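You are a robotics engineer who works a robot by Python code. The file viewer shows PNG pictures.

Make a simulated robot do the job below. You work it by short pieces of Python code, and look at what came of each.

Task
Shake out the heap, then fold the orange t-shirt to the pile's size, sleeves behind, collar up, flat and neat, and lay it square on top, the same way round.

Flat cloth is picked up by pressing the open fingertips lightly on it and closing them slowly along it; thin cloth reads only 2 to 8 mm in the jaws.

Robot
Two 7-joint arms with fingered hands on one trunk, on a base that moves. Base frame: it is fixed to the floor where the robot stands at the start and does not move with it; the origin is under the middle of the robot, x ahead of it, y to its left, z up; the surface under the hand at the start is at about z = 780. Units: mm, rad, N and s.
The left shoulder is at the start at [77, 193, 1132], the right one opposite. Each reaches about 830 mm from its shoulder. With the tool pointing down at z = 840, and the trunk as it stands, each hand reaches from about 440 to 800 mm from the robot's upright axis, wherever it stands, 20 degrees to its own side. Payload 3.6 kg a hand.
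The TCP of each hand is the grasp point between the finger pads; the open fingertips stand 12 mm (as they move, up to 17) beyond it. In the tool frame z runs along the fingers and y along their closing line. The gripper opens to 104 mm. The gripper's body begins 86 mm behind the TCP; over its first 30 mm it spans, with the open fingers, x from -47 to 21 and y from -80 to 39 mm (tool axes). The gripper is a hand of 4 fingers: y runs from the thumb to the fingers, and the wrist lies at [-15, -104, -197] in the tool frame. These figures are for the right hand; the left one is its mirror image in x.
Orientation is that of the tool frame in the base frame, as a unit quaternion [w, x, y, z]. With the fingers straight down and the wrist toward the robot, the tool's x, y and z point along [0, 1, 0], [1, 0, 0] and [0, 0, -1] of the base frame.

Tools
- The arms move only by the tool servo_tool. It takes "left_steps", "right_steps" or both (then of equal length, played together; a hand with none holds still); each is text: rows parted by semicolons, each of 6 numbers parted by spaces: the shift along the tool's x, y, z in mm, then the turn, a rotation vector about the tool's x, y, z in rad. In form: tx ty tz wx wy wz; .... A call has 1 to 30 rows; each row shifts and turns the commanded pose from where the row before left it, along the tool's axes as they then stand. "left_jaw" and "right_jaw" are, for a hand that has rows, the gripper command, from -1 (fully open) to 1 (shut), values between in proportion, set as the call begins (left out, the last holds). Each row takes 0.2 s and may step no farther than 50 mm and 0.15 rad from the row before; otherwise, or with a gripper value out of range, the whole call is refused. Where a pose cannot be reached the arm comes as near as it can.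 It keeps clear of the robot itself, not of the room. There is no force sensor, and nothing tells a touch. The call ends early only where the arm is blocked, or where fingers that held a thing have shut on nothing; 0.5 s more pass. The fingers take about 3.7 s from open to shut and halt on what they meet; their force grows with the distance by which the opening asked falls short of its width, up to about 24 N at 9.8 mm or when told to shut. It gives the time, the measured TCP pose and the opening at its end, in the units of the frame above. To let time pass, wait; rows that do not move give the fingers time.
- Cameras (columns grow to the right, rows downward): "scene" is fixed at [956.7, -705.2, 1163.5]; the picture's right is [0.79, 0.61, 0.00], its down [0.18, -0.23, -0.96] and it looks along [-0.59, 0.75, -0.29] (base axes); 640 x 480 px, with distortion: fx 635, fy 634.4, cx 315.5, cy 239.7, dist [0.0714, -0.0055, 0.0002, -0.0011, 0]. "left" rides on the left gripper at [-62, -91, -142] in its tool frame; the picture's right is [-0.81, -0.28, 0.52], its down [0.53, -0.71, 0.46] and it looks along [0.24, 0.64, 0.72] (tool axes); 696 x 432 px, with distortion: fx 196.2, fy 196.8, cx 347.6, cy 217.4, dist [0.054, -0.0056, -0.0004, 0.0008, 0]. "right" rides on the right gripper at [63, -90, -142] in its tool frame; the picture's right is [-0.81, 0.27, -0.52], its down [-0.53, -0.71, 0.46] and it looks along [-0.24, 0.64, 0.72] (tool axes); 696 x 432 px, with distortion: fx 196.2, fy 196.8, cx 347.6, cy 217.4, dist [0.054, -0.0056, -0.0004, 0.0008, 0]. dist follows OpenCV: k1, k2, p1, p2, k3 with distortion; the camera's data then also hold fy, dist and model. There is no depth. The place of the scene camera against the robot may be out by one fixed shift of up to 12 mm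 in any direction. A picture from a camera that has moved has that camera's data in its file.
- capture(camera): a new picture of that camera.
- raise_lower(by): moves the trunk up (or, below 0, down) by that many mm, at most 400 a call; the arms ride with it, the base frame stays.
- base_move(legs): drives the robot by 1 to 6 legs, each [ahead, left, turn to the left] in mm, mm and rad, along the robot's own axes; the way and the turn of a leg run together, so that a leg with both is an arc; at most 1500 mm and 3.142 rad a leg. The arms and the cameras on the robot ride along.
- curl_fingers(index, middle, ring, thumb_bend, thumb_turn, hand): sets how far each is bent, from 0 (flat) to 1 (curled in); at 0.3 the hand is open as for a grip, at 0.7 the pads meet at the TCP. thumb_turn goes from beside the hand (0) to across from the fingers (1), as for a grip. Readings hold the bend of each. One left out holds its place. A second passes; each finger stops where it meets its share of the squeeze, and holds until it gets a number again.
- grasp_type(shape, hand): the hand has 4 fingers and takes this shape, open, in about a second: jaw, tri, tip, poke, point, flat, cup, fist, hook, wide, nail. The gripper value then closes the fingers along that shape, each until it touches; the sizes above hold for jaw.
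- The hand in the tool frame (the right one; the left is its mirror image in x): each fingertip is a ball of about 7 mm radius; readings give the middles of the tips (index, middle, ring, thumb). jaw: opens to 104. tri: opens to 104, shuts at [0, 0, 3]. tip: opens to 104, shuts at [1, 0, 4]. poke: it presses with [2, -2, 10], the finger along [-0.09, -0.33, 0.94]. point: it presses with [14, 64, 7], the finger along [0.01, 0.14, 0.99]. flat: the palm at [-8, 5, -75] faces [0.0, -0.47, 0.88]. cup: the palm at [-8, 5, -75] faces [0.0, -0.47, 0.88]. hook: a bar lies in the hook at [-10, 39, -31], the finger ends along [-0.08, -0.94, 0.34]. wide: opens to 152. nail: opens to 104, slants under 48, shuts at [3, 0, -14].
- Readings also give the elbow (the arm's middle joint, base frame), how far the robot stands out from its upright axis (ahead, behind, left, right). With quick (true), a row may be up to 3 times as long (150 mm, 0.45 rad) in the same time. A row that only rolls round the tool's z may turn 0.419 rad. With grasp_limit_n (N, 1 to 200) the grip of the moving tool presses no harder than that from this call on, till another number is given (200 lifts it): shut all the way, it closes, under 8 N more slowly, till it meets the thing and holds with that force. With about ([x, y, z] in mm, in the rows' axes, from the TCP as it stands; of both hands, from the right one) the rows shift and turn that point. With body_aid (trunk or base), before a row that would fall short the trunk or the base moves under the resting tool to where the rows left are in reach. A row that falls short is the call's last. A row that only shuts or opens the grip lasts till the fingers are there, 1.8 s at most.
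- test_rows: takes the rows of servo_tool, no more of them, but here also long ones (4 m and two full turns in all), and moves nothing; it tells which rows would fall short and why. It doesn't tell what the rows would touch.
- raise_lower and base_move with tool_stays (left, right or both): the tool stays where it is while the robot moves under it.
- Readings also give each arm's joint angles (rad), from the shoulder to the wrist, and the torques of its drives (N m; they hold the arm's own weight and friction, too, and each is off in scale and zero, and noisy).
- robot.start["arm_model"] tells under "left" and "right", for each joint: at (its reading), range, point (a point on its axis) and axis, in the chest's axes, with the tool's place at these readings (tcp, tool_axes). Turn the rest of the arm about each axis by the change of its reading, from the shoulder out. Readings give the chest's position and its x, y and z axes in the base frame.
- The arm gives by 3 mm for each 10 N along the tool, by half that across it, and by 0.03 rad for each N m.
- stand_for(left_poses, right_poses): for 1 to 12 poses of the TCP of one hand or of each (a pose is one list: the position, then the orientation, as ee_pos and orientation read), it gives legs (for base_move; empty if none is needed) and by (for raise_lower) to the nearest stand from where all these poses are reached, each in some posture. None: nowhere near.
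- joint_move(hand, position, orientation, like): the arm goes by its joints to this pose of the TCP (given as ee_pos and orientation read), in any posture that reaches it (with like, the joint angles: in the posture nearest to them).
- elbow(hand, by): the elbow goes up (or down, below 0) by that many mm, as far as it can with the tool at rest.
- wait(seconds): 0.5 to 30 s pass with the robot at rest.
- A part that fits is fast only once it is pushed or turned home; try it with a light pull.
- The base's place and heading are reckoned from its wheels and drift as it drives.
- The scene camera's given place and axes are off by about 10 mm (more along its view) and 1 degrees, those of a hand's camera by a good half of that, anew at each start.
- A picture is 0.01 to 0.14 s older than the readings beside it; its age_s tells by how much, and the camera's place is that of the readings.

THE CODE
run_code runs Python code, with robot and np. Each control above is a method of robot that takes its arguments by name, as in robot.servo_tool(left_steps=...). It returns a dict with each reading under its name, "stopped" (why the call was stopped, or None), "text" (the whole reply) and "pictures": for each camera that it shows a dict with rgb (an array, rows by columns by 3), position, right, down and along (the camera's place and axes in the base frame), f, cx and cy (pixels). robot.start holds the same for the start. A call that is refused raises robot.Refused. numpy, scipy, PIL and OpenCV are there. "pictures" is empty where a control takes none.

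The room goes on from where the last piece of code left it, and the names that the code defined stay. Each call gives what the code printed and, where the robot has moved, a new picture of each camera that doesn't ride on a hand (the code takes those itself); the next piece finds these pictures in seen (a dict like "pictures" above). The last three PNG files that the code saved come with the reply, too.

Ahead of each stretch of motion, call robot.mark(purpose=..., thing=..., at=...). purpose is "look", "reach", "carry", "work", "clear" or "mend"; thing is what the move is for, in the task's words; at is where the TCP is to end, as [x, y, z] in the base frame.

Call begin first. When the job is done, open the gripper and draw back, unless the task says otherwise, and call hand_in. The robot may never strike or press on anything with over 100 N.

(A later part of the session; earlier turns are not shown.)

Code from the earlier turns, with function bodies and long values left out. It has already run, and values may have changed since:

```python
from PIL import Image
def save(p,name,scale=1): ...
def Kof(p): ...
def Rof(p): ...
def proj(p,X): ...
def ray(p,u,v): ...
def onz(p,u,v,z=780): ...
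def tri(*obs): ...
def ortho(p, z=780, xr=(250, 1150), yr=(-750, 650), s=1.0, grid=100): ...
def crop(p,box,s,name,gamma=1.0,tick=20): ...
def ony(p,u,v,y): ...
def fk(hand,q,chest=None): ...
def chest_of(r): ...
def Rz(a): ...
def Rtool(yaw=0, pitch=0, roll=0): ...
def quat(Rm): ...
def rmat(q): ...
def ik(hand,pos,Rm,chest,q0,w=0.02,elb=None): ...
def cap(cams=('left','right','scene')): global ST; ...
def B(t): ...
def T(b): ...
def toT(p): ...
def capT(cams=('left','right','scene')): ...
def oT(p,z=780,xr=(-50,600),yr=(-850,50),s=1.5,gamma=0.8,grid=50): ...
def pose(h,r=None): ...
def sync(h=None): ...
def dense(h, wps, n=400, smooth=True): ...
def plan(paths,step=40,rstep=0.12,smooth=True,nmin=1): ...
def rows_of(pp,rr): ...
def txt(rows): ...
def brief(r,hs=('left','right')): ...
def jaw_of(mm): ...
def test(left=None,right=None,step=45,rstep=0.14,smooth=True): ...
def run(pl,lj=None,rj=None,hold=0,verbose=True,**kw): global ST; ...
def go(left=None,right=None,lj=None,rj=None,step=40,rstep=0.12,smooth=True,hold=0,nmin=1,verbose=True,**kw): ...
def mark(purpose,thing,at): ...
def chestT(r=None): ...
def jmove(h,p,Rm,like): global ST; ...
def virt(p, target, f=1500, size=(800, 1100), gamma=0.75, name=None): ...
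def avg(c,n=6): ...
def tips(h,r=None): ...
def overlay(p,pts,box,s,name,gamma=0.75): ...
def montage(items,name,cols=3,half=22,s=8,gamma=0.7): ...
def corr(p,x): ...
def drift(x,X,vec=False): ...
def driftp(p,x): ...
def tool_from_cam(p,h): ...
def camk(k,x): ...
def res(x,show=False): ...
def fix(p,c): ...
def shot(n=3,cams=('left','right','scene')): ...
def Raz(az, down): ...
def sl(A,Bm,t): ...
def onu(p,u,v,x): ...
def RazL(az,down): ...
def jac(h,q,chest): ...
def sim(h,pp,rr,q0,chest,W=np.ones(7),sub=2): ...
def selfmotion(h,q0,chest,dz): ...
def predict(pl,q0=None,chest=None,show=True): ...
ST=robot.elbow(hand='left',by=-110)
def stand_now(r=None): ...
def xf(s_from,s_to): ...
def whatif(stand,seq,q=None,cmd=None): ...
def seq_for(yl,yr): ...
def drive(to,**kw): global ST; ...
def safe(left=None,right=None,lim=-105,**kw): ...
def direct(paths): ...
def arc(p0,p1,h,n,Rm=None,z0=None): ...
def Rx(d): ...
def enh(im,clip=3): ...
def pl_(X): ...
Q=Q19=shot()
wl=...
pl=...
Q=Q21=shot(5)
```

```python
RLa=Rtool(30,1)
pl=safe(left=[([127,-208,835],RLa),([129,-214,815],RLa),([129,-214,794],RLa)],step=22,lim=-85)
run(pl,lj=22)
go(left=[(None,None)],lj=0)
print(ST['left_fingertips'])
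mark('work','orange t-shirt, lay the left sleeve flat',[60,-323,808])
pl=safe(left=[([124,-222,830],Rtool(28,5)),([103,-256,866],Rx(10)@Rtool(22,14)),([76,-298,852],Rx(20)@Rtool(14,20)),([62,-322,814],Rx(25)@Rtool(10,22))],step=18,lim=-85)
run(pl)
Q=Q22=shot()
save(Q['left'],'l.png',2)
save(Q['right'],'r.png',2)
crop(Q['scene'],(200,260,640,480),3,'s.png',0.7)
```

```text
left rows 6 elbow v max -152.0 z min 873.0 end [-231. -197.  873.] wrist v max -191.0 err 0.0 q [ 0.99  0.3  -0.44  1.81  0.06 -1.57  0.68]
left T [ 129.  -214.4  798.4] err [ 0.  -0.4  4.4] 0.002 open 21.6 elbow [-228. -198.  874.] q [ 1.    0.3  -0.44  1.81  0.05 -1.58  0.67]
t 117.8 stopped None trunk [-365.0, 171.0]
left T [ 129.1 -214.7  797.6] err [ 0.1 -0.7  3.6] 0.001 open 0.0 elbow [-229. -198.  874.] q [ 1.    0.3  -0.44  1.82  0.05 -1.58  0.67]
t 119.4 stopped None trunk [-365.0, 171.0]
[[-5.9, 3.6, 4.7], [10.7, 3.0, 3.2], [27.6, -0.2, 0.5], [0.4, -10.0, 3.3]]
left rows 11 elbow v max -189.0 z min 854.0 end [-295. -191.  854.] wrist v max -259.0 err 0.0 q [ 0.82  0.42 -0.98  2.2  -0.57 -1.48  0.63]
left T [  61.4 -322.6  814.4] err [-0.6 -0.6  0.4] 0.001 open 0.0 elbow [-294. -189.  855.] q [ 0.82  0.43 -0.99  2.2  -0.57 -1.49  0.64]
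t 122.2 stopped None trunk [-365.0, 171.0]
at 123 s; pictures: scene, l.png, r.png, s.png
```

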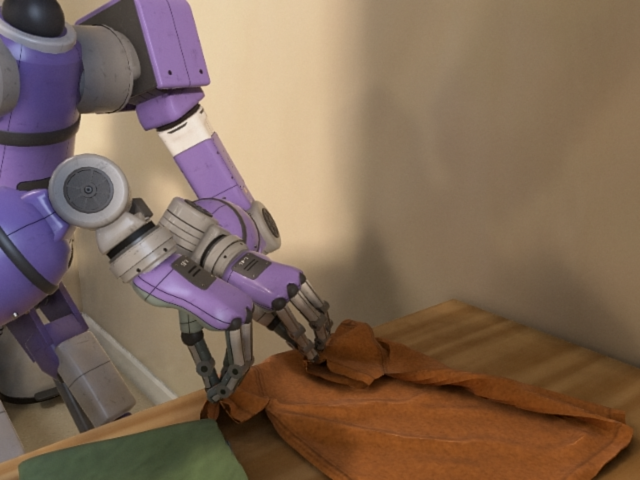

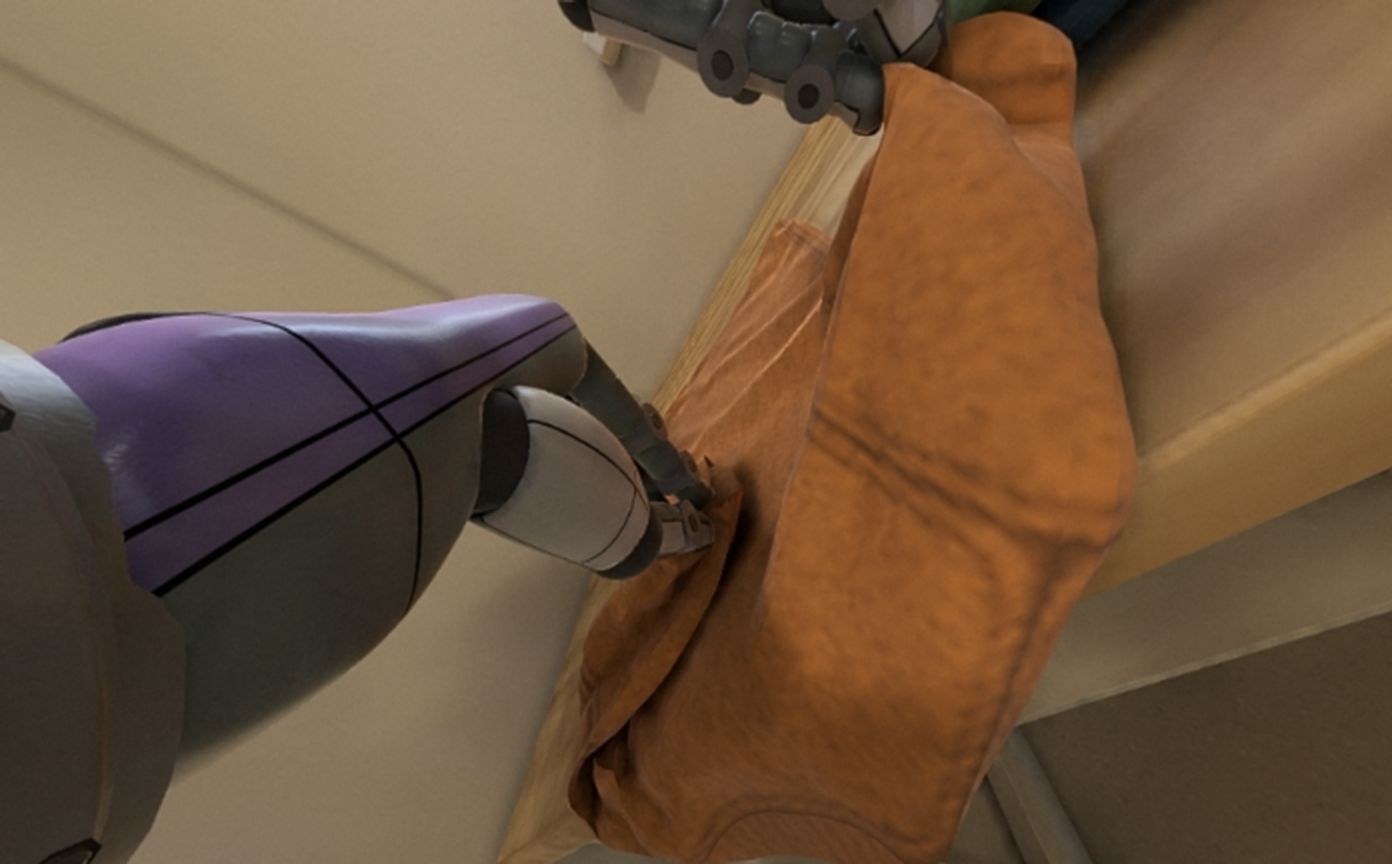

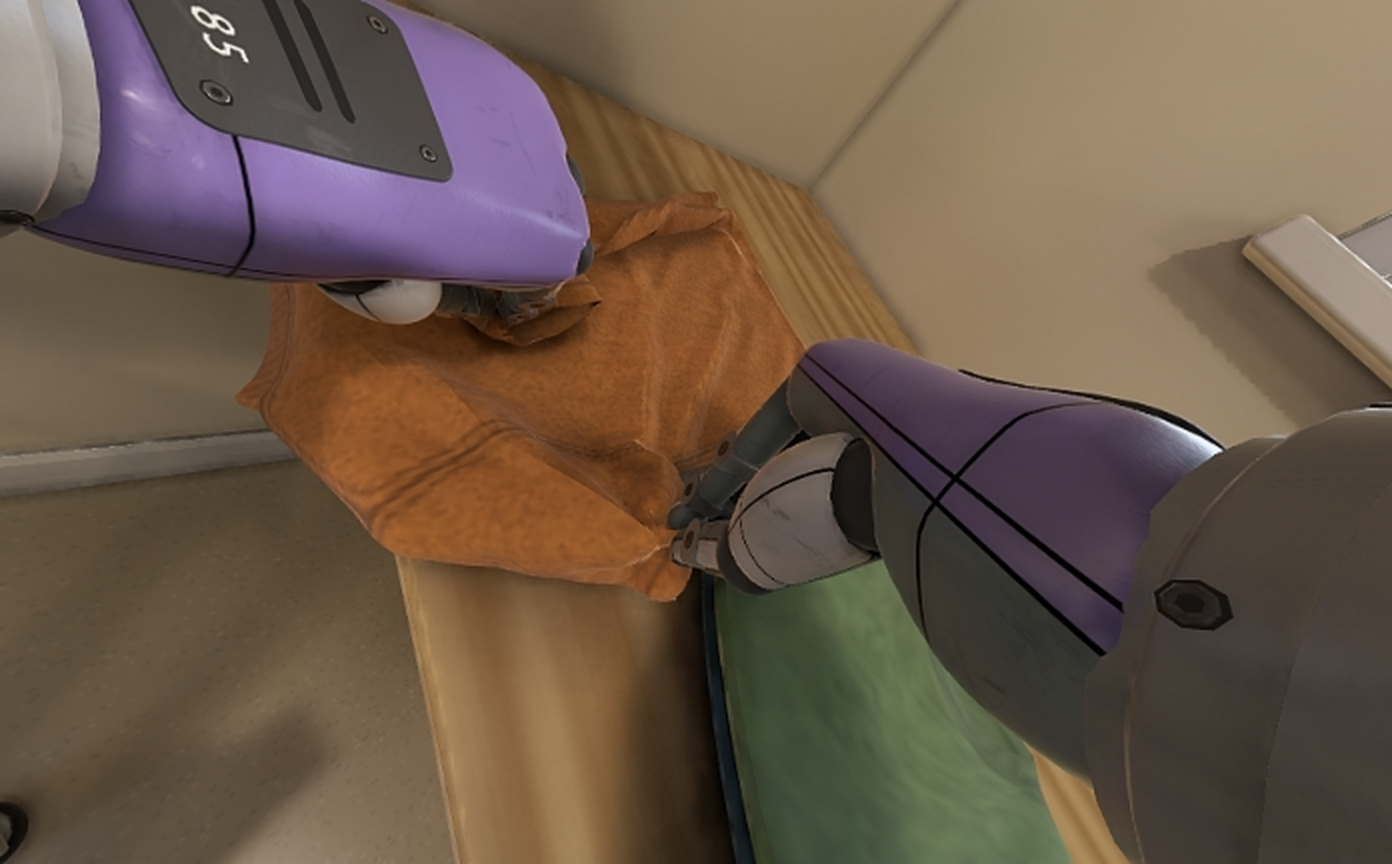

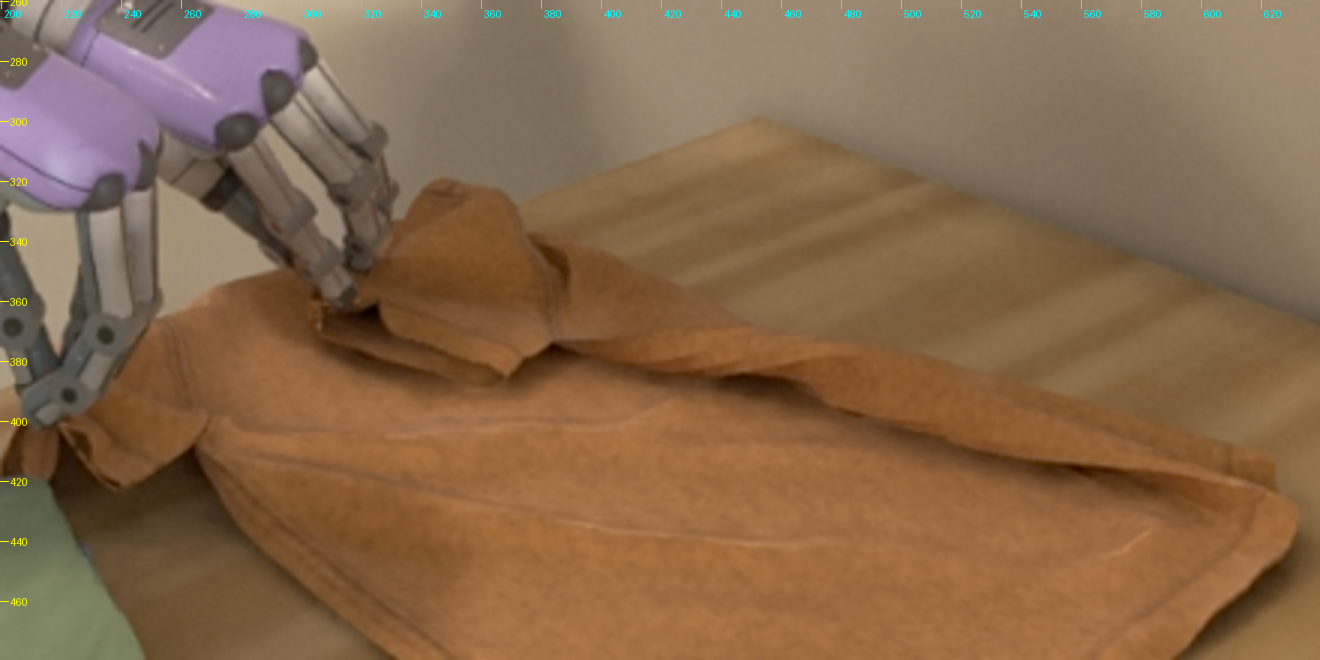

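```python
v=virt(Q['left'],[20,-240,795],900,(1100,700),gamma=0.6); enh(Image.fromarray(v['rgb']),1.5).save('a.png')
enh(oT(Q['left'],790,(-70,150),(-440,-150),4,grid=20,gamma=0.7),1.5).save('b.png')
```

```text
at 123 s; pictures: a.png, b.png
```

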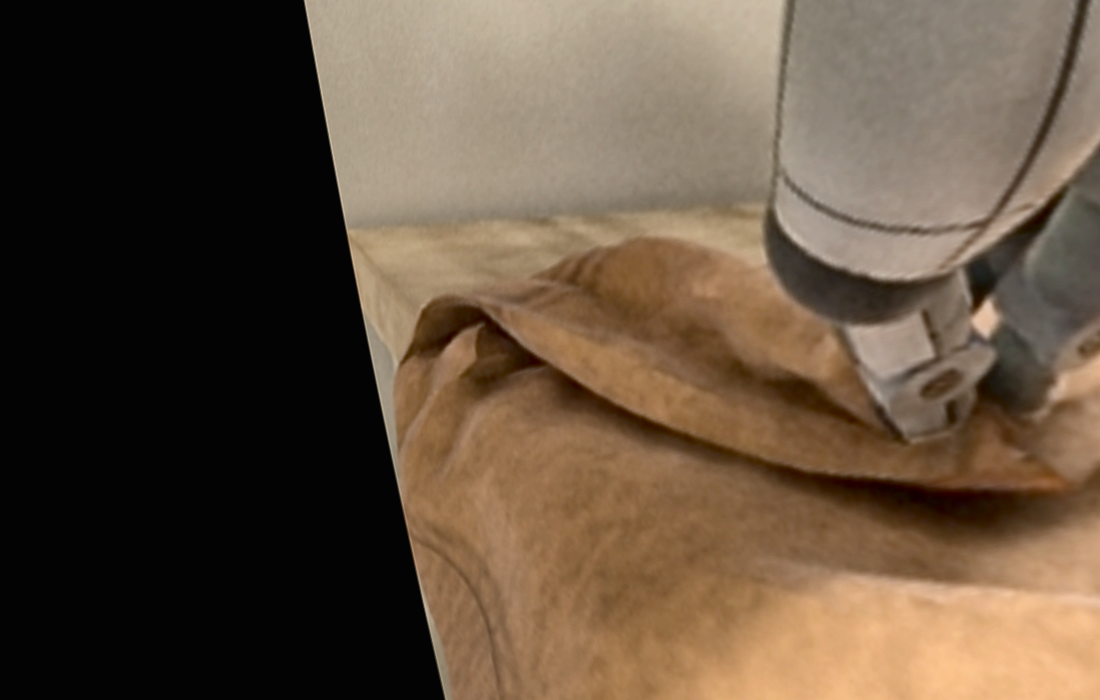

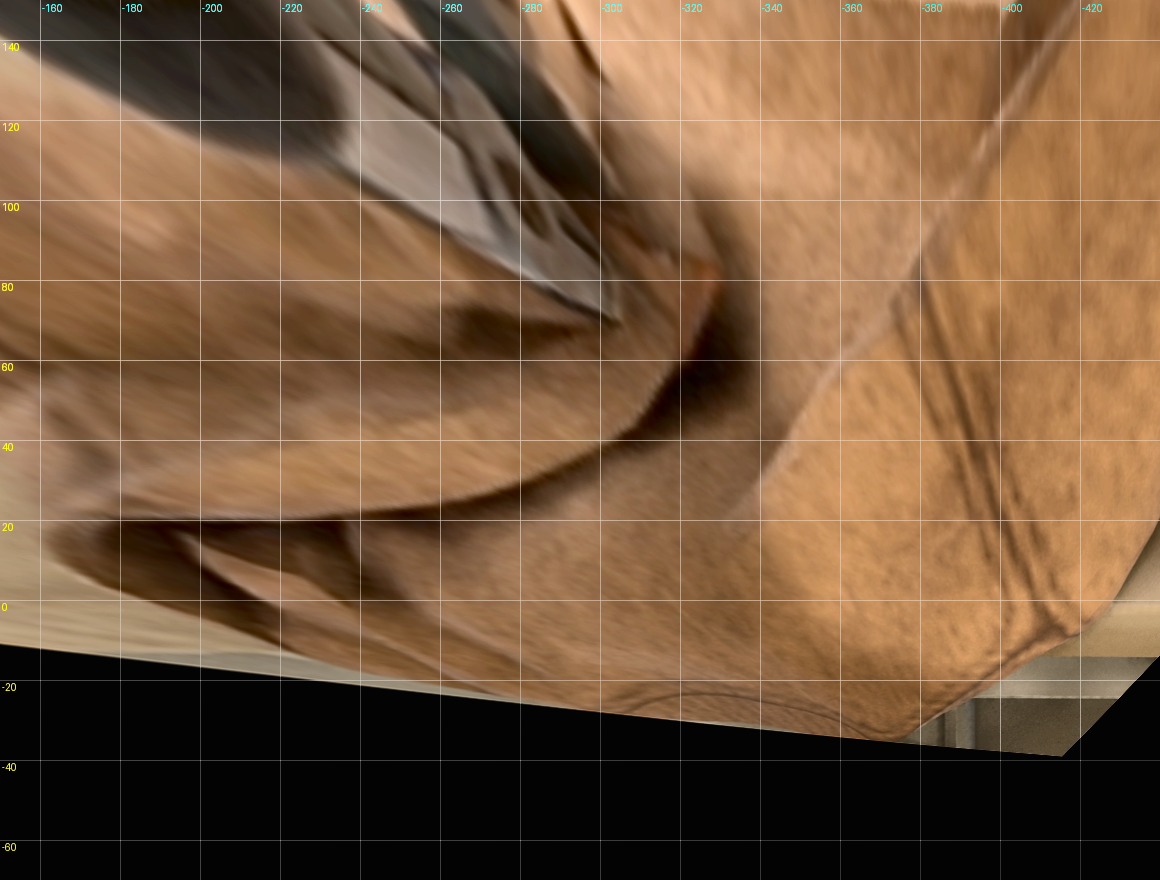

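```python
go(left=[([57,-333,806],None)],nmin=2,verbose=False)
go(left=[(None,None)],lj=22,verbose=False)
mark('clear','orange t-shirt, left sleeve',[50,-130,1000])
pl=safe(left=[([54,-335,835],Rx(22)@Rtool(12,20)),([55,-270,900],Rx(8)@Rtool(22,16)),([55,-135,1000],Rtool(35,16))],step=35,lim=-95)
run(pl)
Q=Q23=shot(4)
enh(oT(Q['left'],790,(-90,420),(-480,-50),2.5,grid=50,gamma=0.7),1.5).save('a.png')
enh(oT(Q['right'],790,(-90,420),(-480,-50),2.5,grid=50,gamma=0.7),1.5).save('b.png')
```

```text
left rows 9 elbow v max -109.0 z min 850.0 end [-233. -109.  937.] wrist v max -211.0 err 0.0 q [ 1.17  0.59 -0.24  2.3   0.26 -1.96  0.69]
left T [  55.3 -135.5 1000.6] err [ 0.3 -0.5  0.6] 0.003 open 23.3 elbow [-214. -148.  913.] q [ 1.14  0.42 -0.14  2.3   0.12 -1.99  0.5 ]
t 130.3 stopped None trunk [-365.0, 171.0]
at 130 s; pictures: scene, a.png, b.png
```

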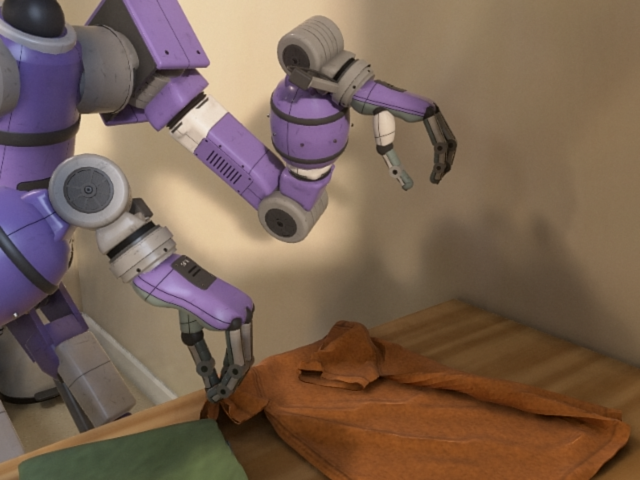

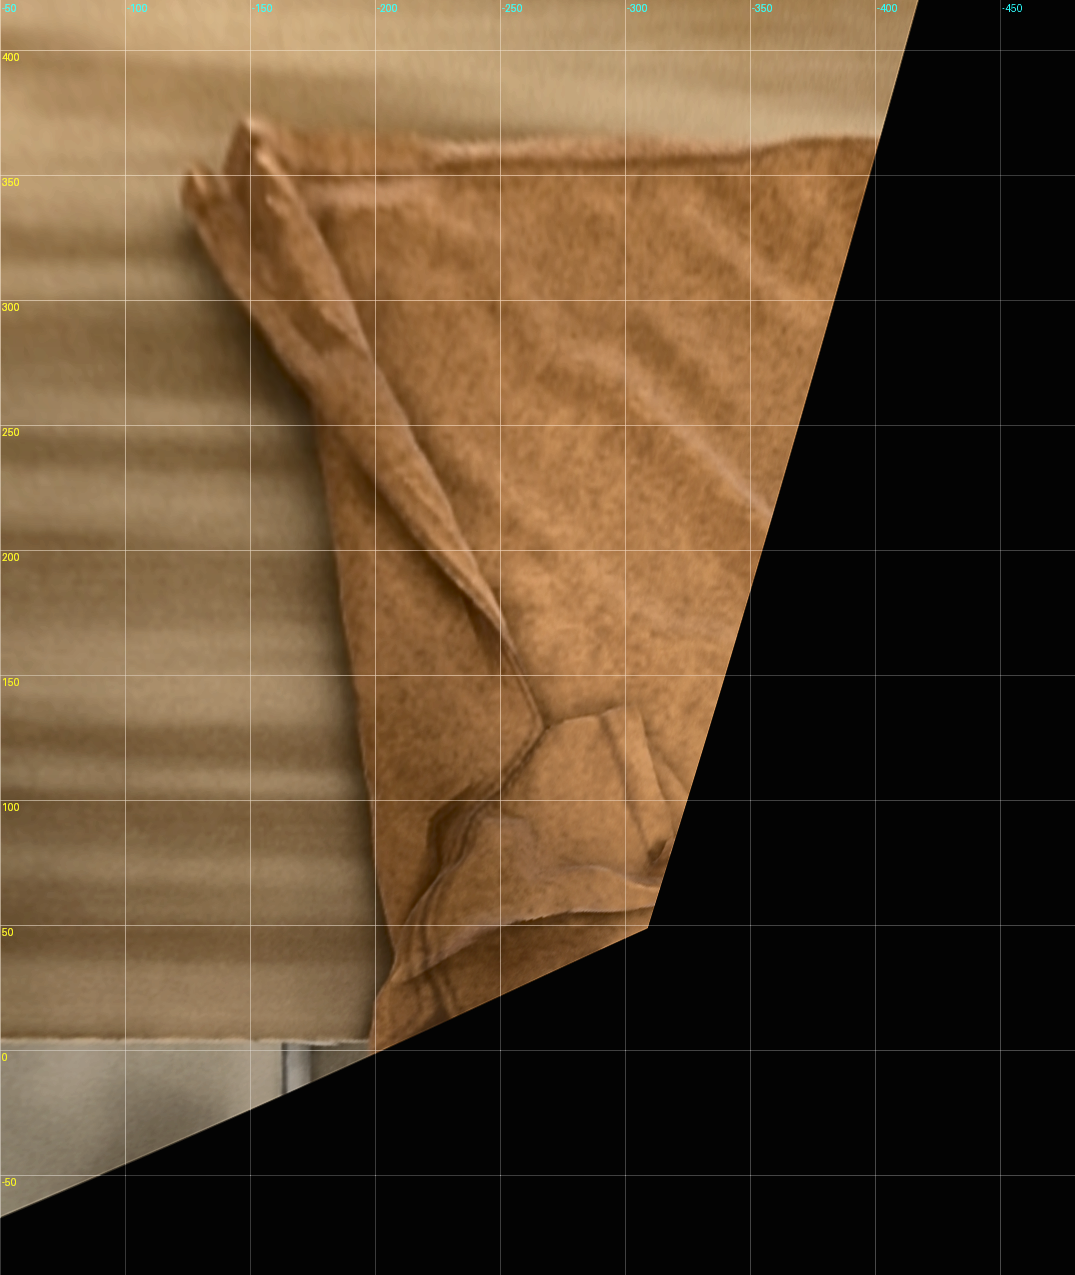

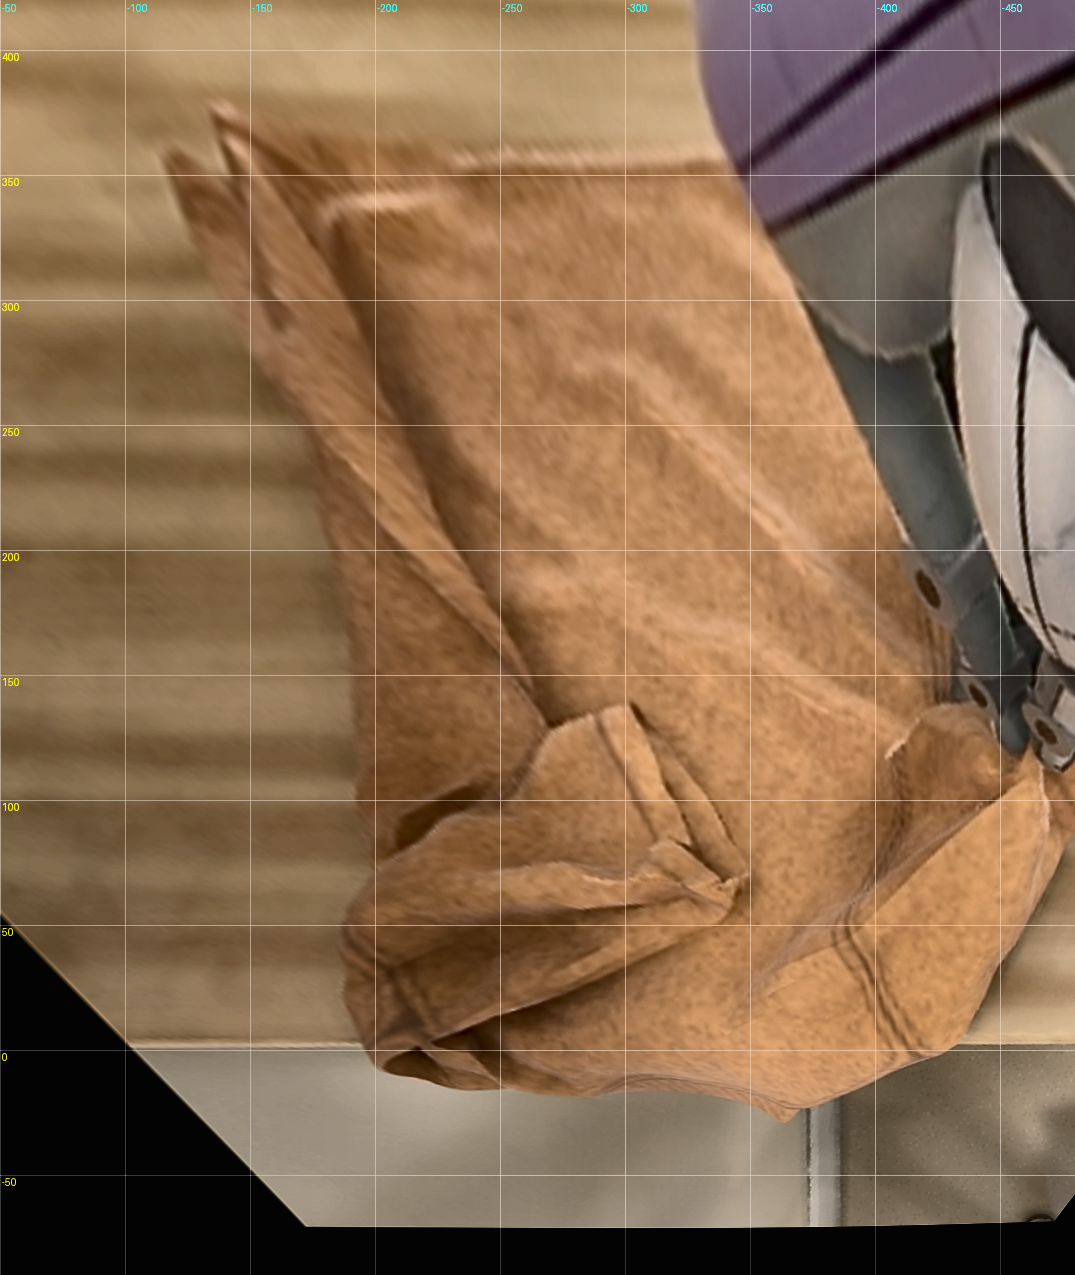

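```python
mark('work','orange t-shirt, fold the right sleeve in',[88,-268,812])
wr=[([100,-440,872],Rx(-8)@Rtool(32,1)),([96,-383,897],Rx(-16)@Rtool(22,1)),([91,-315,875],Rx(-24)@Rtool(12,1)),([87,-268,820],Rx(-28)@Rtool(6,1))]
wl=[([90,-128,1045],Rtool(33,24)),([130,-120,1090],Rtool(30,32)),([160,-115,1120],Rtool(28,36)),(None,None)]
pl=safe(left=wl,right=wr,step=22,lim=-95)
run(pl)
Q=Q24=shot()
save(Q['right'],'r.png',2)
crop(Q['scene'],(200,260,640,480),3,'s.png',0.7)
```

```text
left rows 12 elbow v max -140.0 z min 920.0 end [-160. -140.  969.] wrist v max -196.0 err 0.0 q [ 1.41  0.4  -0.21  2.03  0.1  -1.61  0.41]
right rows 12 elbow v max -487.0 z min 915.0 end [ -30. -487. 1035.] wrist v max -199.0 err 0.0 q [ 1.76 -0.34 -1.56  0.99  0.55 -1.87  1.27]
left T [ 160.3 -115.1 1120.8] err [ 0.3 -0.1  0.8] 0.003 open 23.3 elbow [-158. -140.  970.] q [ 1.42  0.4  -0.21  2.03  0.09 -1.62  0.41]
right T [  86.4 -267.8  820.6] err [-0.6  0.2  0.6] 0.009 open 0.0 elbow [ -29. -484. 1043.] q [ 1.79 -0.35 -1.6   0.97  0.62 -1.86  1.3 ]
t 133.2 stopped None trunk [-365.0, 171.0]
at 133 s; pictures: scene, r.png, s.png
```

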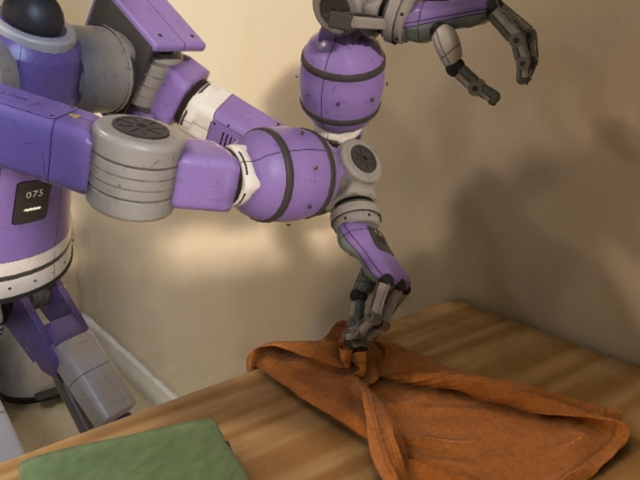

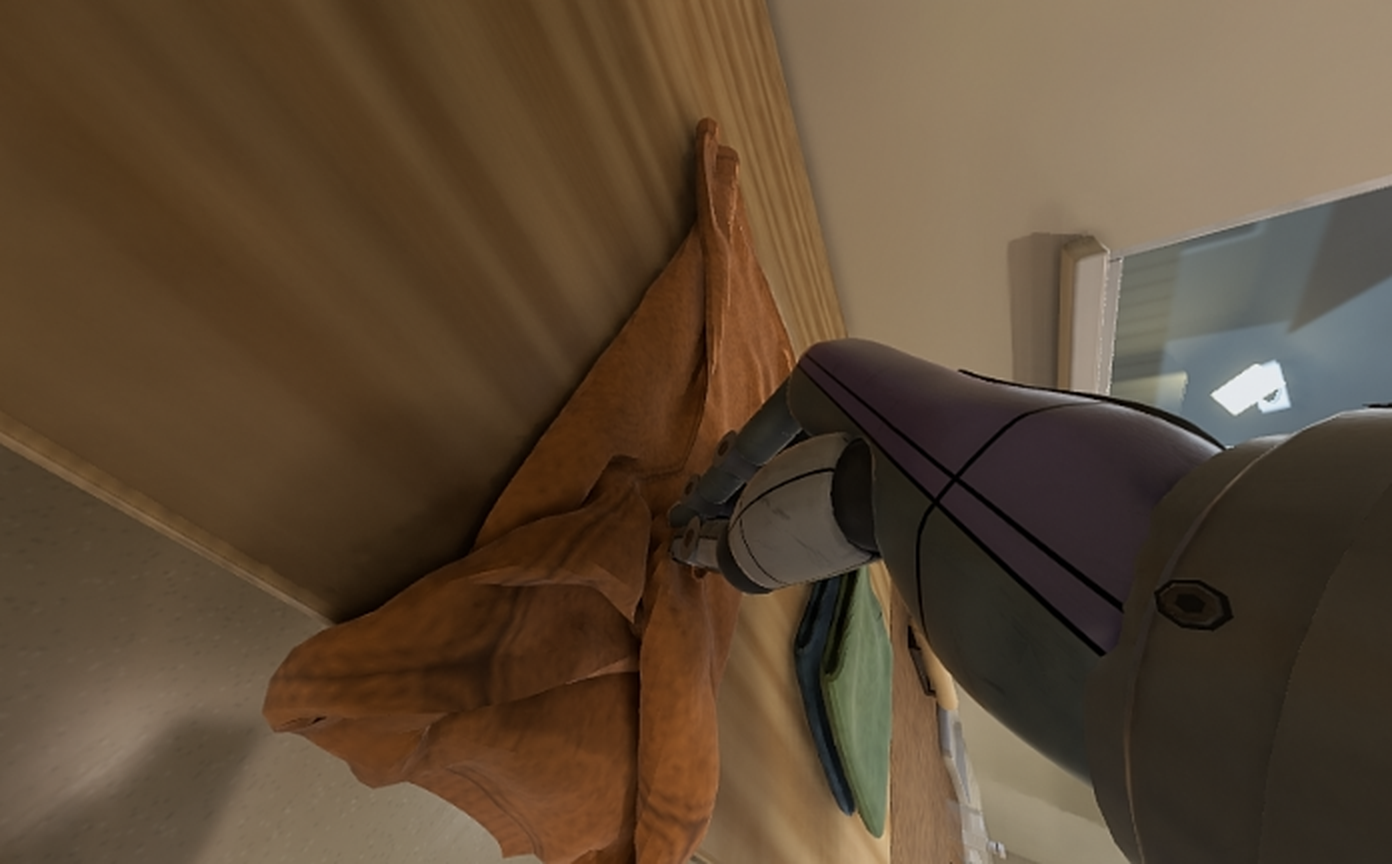

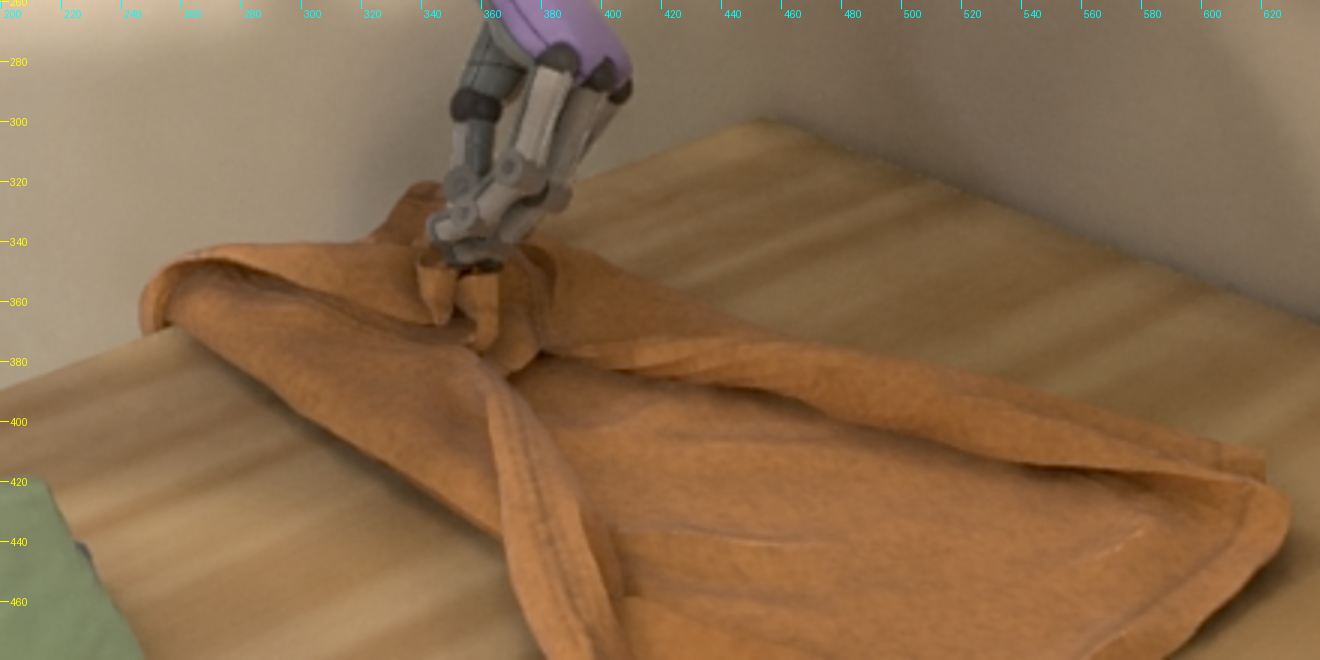

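```python
for uv in [(250,368),(280,380),(320,407),(364,437)]: print(uv,onz(Q['scene'],*uv,784).round())
for uv in [(345,115),(300,165),(240,262),(165,312)]: print(uv,onz(Q['right'],*uv,786).round())
enh(oT(Q['right'],790,(-90,420),(-480,-50),2.2,grid=50,gamma=0.6),1.5).save('b.png')
enh(oT(Q['scene'],790,(-90,420),(-480,-50),2.2,grid=50,gamma=0.6),1.5).save('c.png')
```

```text
(250, 368) [   6. -372.  784.]
(280, 380) [  53. -361.  784.]
(320, 407) [ 129. -360.  784.]
(364, 437) [ 200. -360.  784.]
(345, 115) [ 262. -179.  786.]
(300, 165) [ 136. -189.  786.]
(240, 262) [  41. -210.  786.]
(165, 312) [   3. -200.  786.]
at 133 s; pictures: b.png, c.png
```

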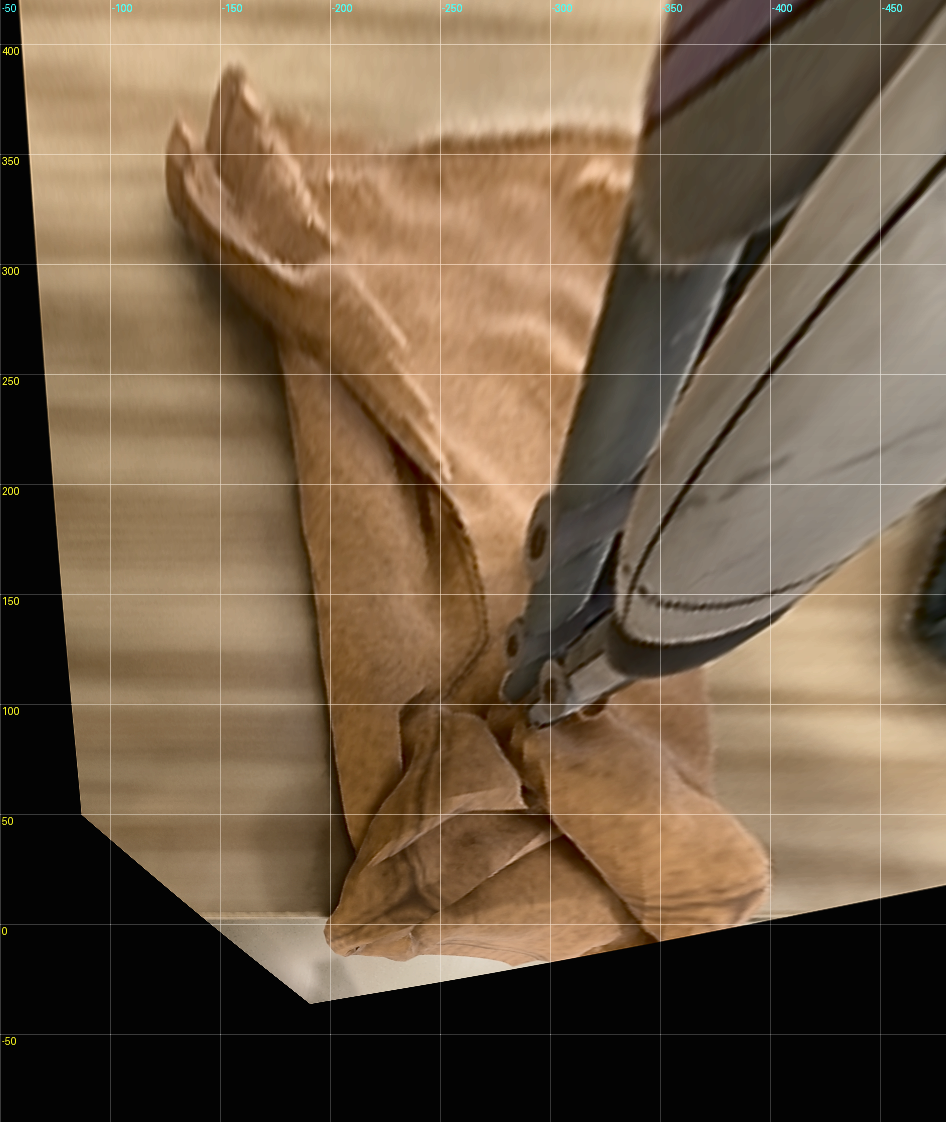

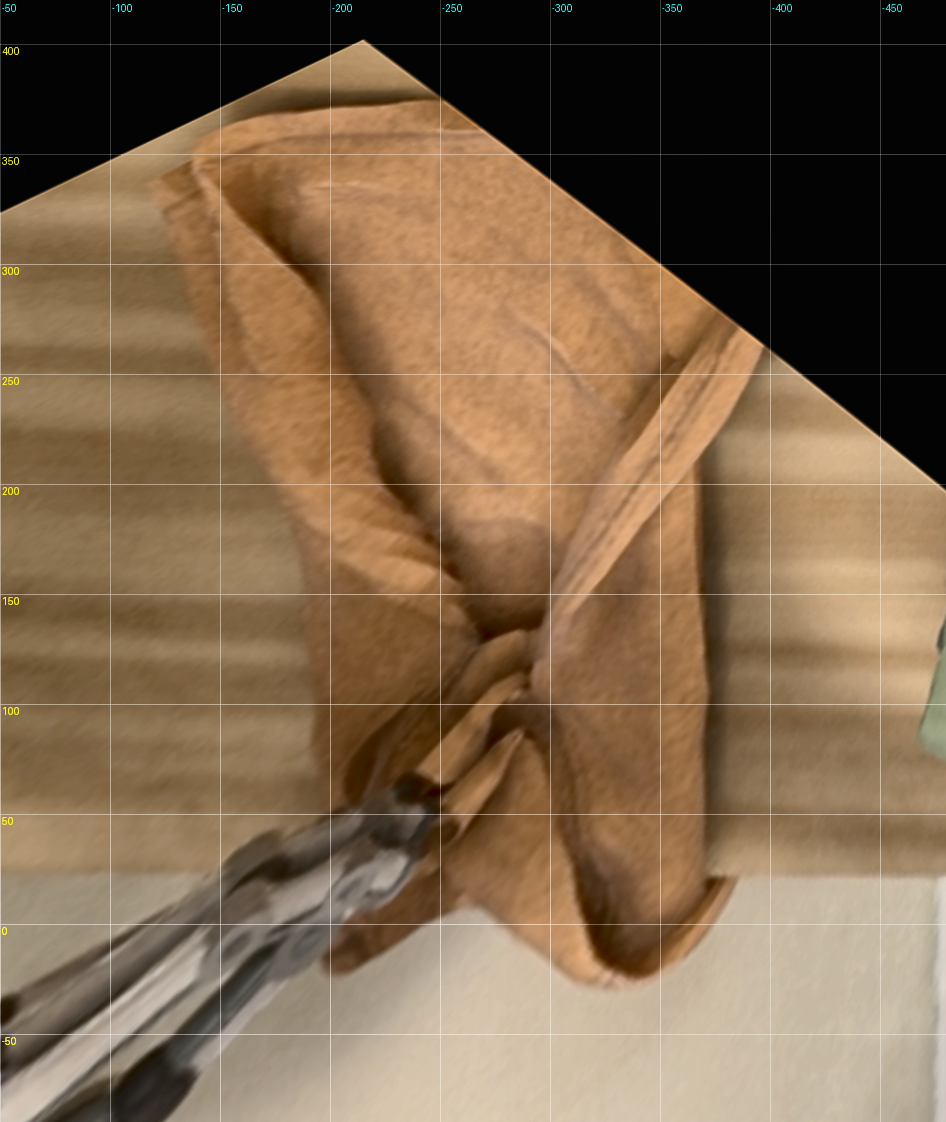

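```python
go(right=[([86,-268,810],None)],rj=26,nmin=2,hold=3,verbose=False)
mark('reach','orange t-shirt, corner of the right sleeve',[70,-300,800])
pl=safe(right=[([85,-262,840],Rx(-24)@Rtool(8,1)),([75,-310,880],Rx(-10)@Rtool(12,1)),([65,-365,885],Rtool(15,1))],step=30)
run(pl)
Q=Q25=shot(5)
enh(oT(Q['right'],795,(-70,200),(-440,-150),4,grid=20,gamma=0.6),1.5).save('b.png')
crop(Q['scene'],(220,290,460,450),5,'s.png',0.7)
```

```text
right rows 6 elbow v max -496.0 z min 1026.0 end [  46. -680. 1026.] wrist v max -207.0 err 0.0 q [ 1.73  0.33 -1.38  2.07  0.6  -1.82  1.53]
right T [  64.3 -364.8  885.7] err [-0.7  0.2  0.7] 0.006 open 27.6 elbow [  56. -681. 1058.] q [ 1.85  0.35 -1.5   2.07  0.69 -1.75  1.64]
t 136.4 stopped None trunk [-365.0, 171.0]
at 136 s; pictures: scene, b.png, s.png
```

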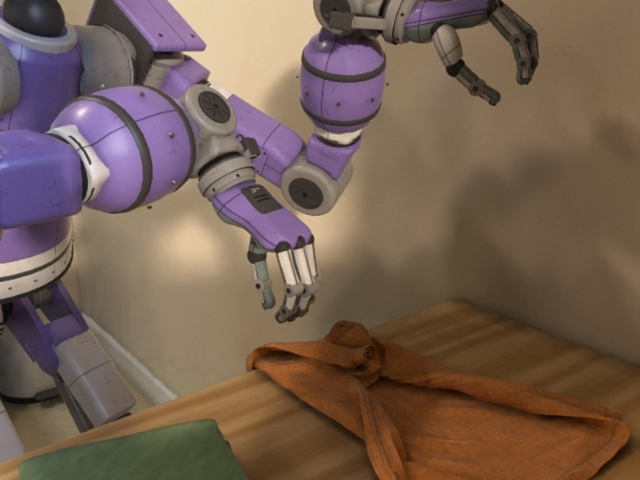

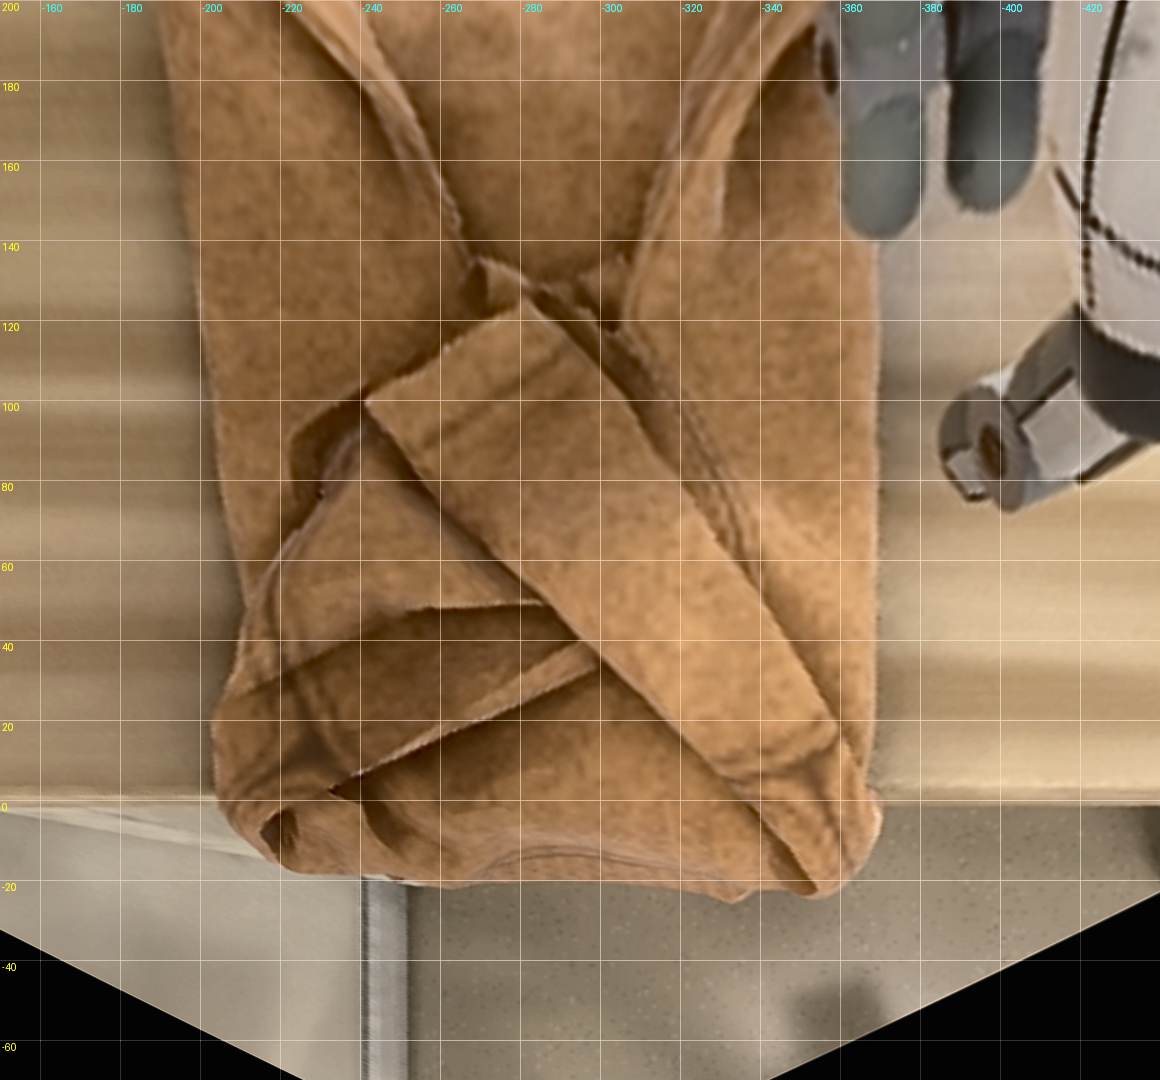

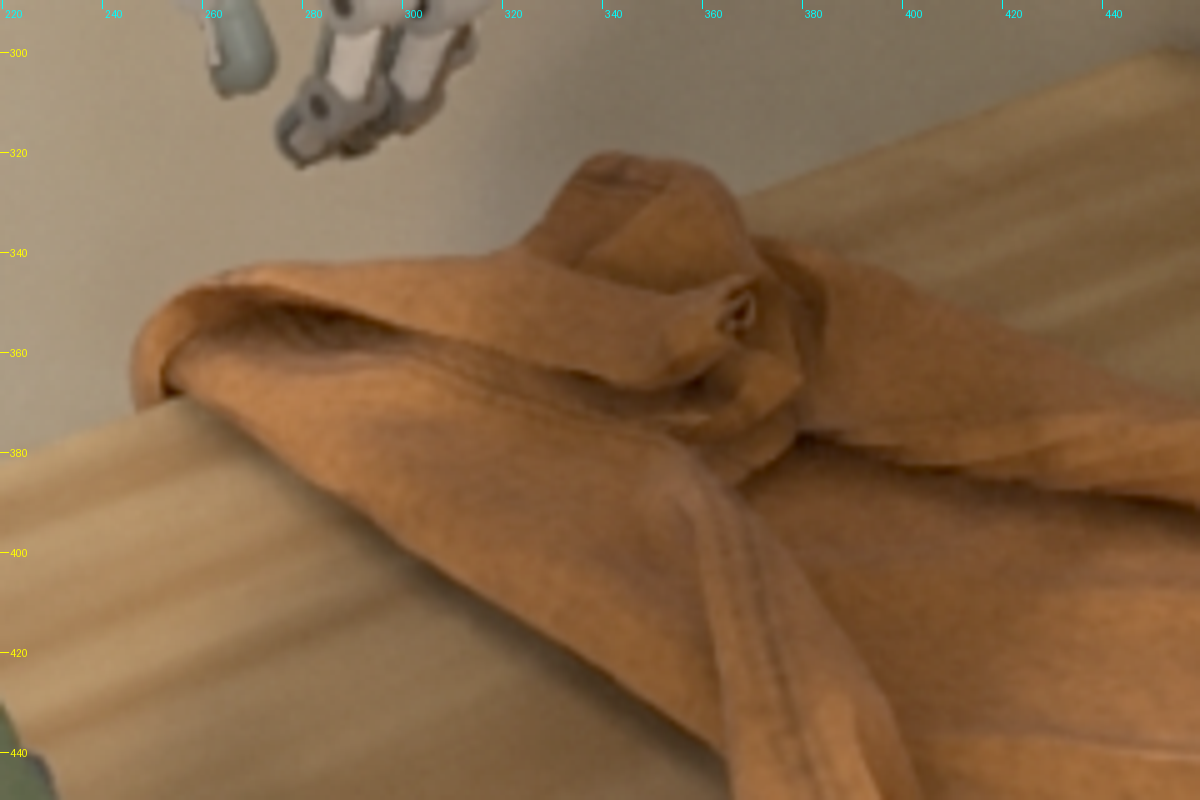

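```python
def pr_(X): return proj(Q['right'],np.array(X,float))
print('hinge end',tri((Q['right'],*pr_([100,-242,795])),(Q['scene'],367,346)))
print('corner',tri((Q['right'],*pr_([125,-281,795])),(Q['scene'],352,365)))
print('junction',tri((Q['right'],*pr_([17,-358,795])),(Q['scene'],266,346)))
print('left hump',tri((Q['right'],*pr_([30,-212,795])),(Q['scene'],343,321)))
```

```text
hinge end (array([  89.1, -250.4,  809.9]), [3.0, 3.0])
corner (array([ 110.9, -289.8,  807.9]), [7.0, 7.0])
junction (array([  14. , -354.7,  811.2]), [1.2, 1.2])
left hump (array([  21.3, -228. ,  814.9]), [5.8, 5.8])
at 136 s; pictures: none, as the robot has not moved
```

```python
RRa=Rtool(32,1)
pl=safe(right=[([92,-298,845],RRa),([99,-286,818],RRa),([99,-286,796],RRa)],step=24)
run(pl,rj=22)
go(right=[(None,None)],rj=0)
print(ST['right_fingertips'])
mark('work','orange t-shirt, lay the right sleeve flat',[56,-238,812])
pl=safe(right=[([94,-282,825],Rx(-4)@Rtool(30,4)),([74,-262,842],Rx(-14)@Rtool(22,12)),([56,-238,820],Rx(-20)@Rtool(16,18))],step=14)
run(pl)
Q=Q26=shot()
save(Q['right'],'r.png',2)
crop(Q['scene'],(220,290,460,450),5,'s.png',0.7)
```

```text
right rows 6 elbow v max -642.0 z min 1025.0 end [  42. -642. 1025.] wrist v max -356.0 err 0.0 q [ 1.76  0.21 -1.61  1.66  0.58 -1.28  1.32]
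right T [  97.9 -285.3  798.7] err [-1.1  0.7  2.7] 0.005 open 22.6 elbow [  43. -641. 1028.] q [ 1.77  0.21 -1.62  1.66  0.59 -1.28  1.33]
t 138.1 stopped None trunk [-365.0, 171.0]
right T [  97.9 -285.   798.5] err [-1.1  1.   2.5] 0.005 open 0.0 elbow [  43. -641. 1027.] q [ 1.77  0.21 -1.62  1.66  0.59 -1.28  1.33]
t 139.8 stopped None trunk [-365.0, 171.0]
[[5.6, 3.0, 3.9], [-9.9, 1.0, 4.5], [-27.2, -0.5, 0.1], [-1.5, -11.3, 3.0]]
right rows 8 elbow v max -511.0 z min 1034.0 end [  -8. -511. 1041.] wrist v max -240.0 err 0.0 q [ 1.81 -0.24 -1.77  1.39  0.47 -1.76  1.51]
right T [  55.3 -237.7  821.6] err [-0.7  0.3  1.6] 0.003 open 0.0 elbow [ -16. -517. 1015.] q [ 1.71 -0.23 -1.66  1.4   0.32 -1.81  1.41]
t 142.1 stopped None trunk [-365.0, 171.0]
at 142 s; pictures: scene, r.png, s.png
```

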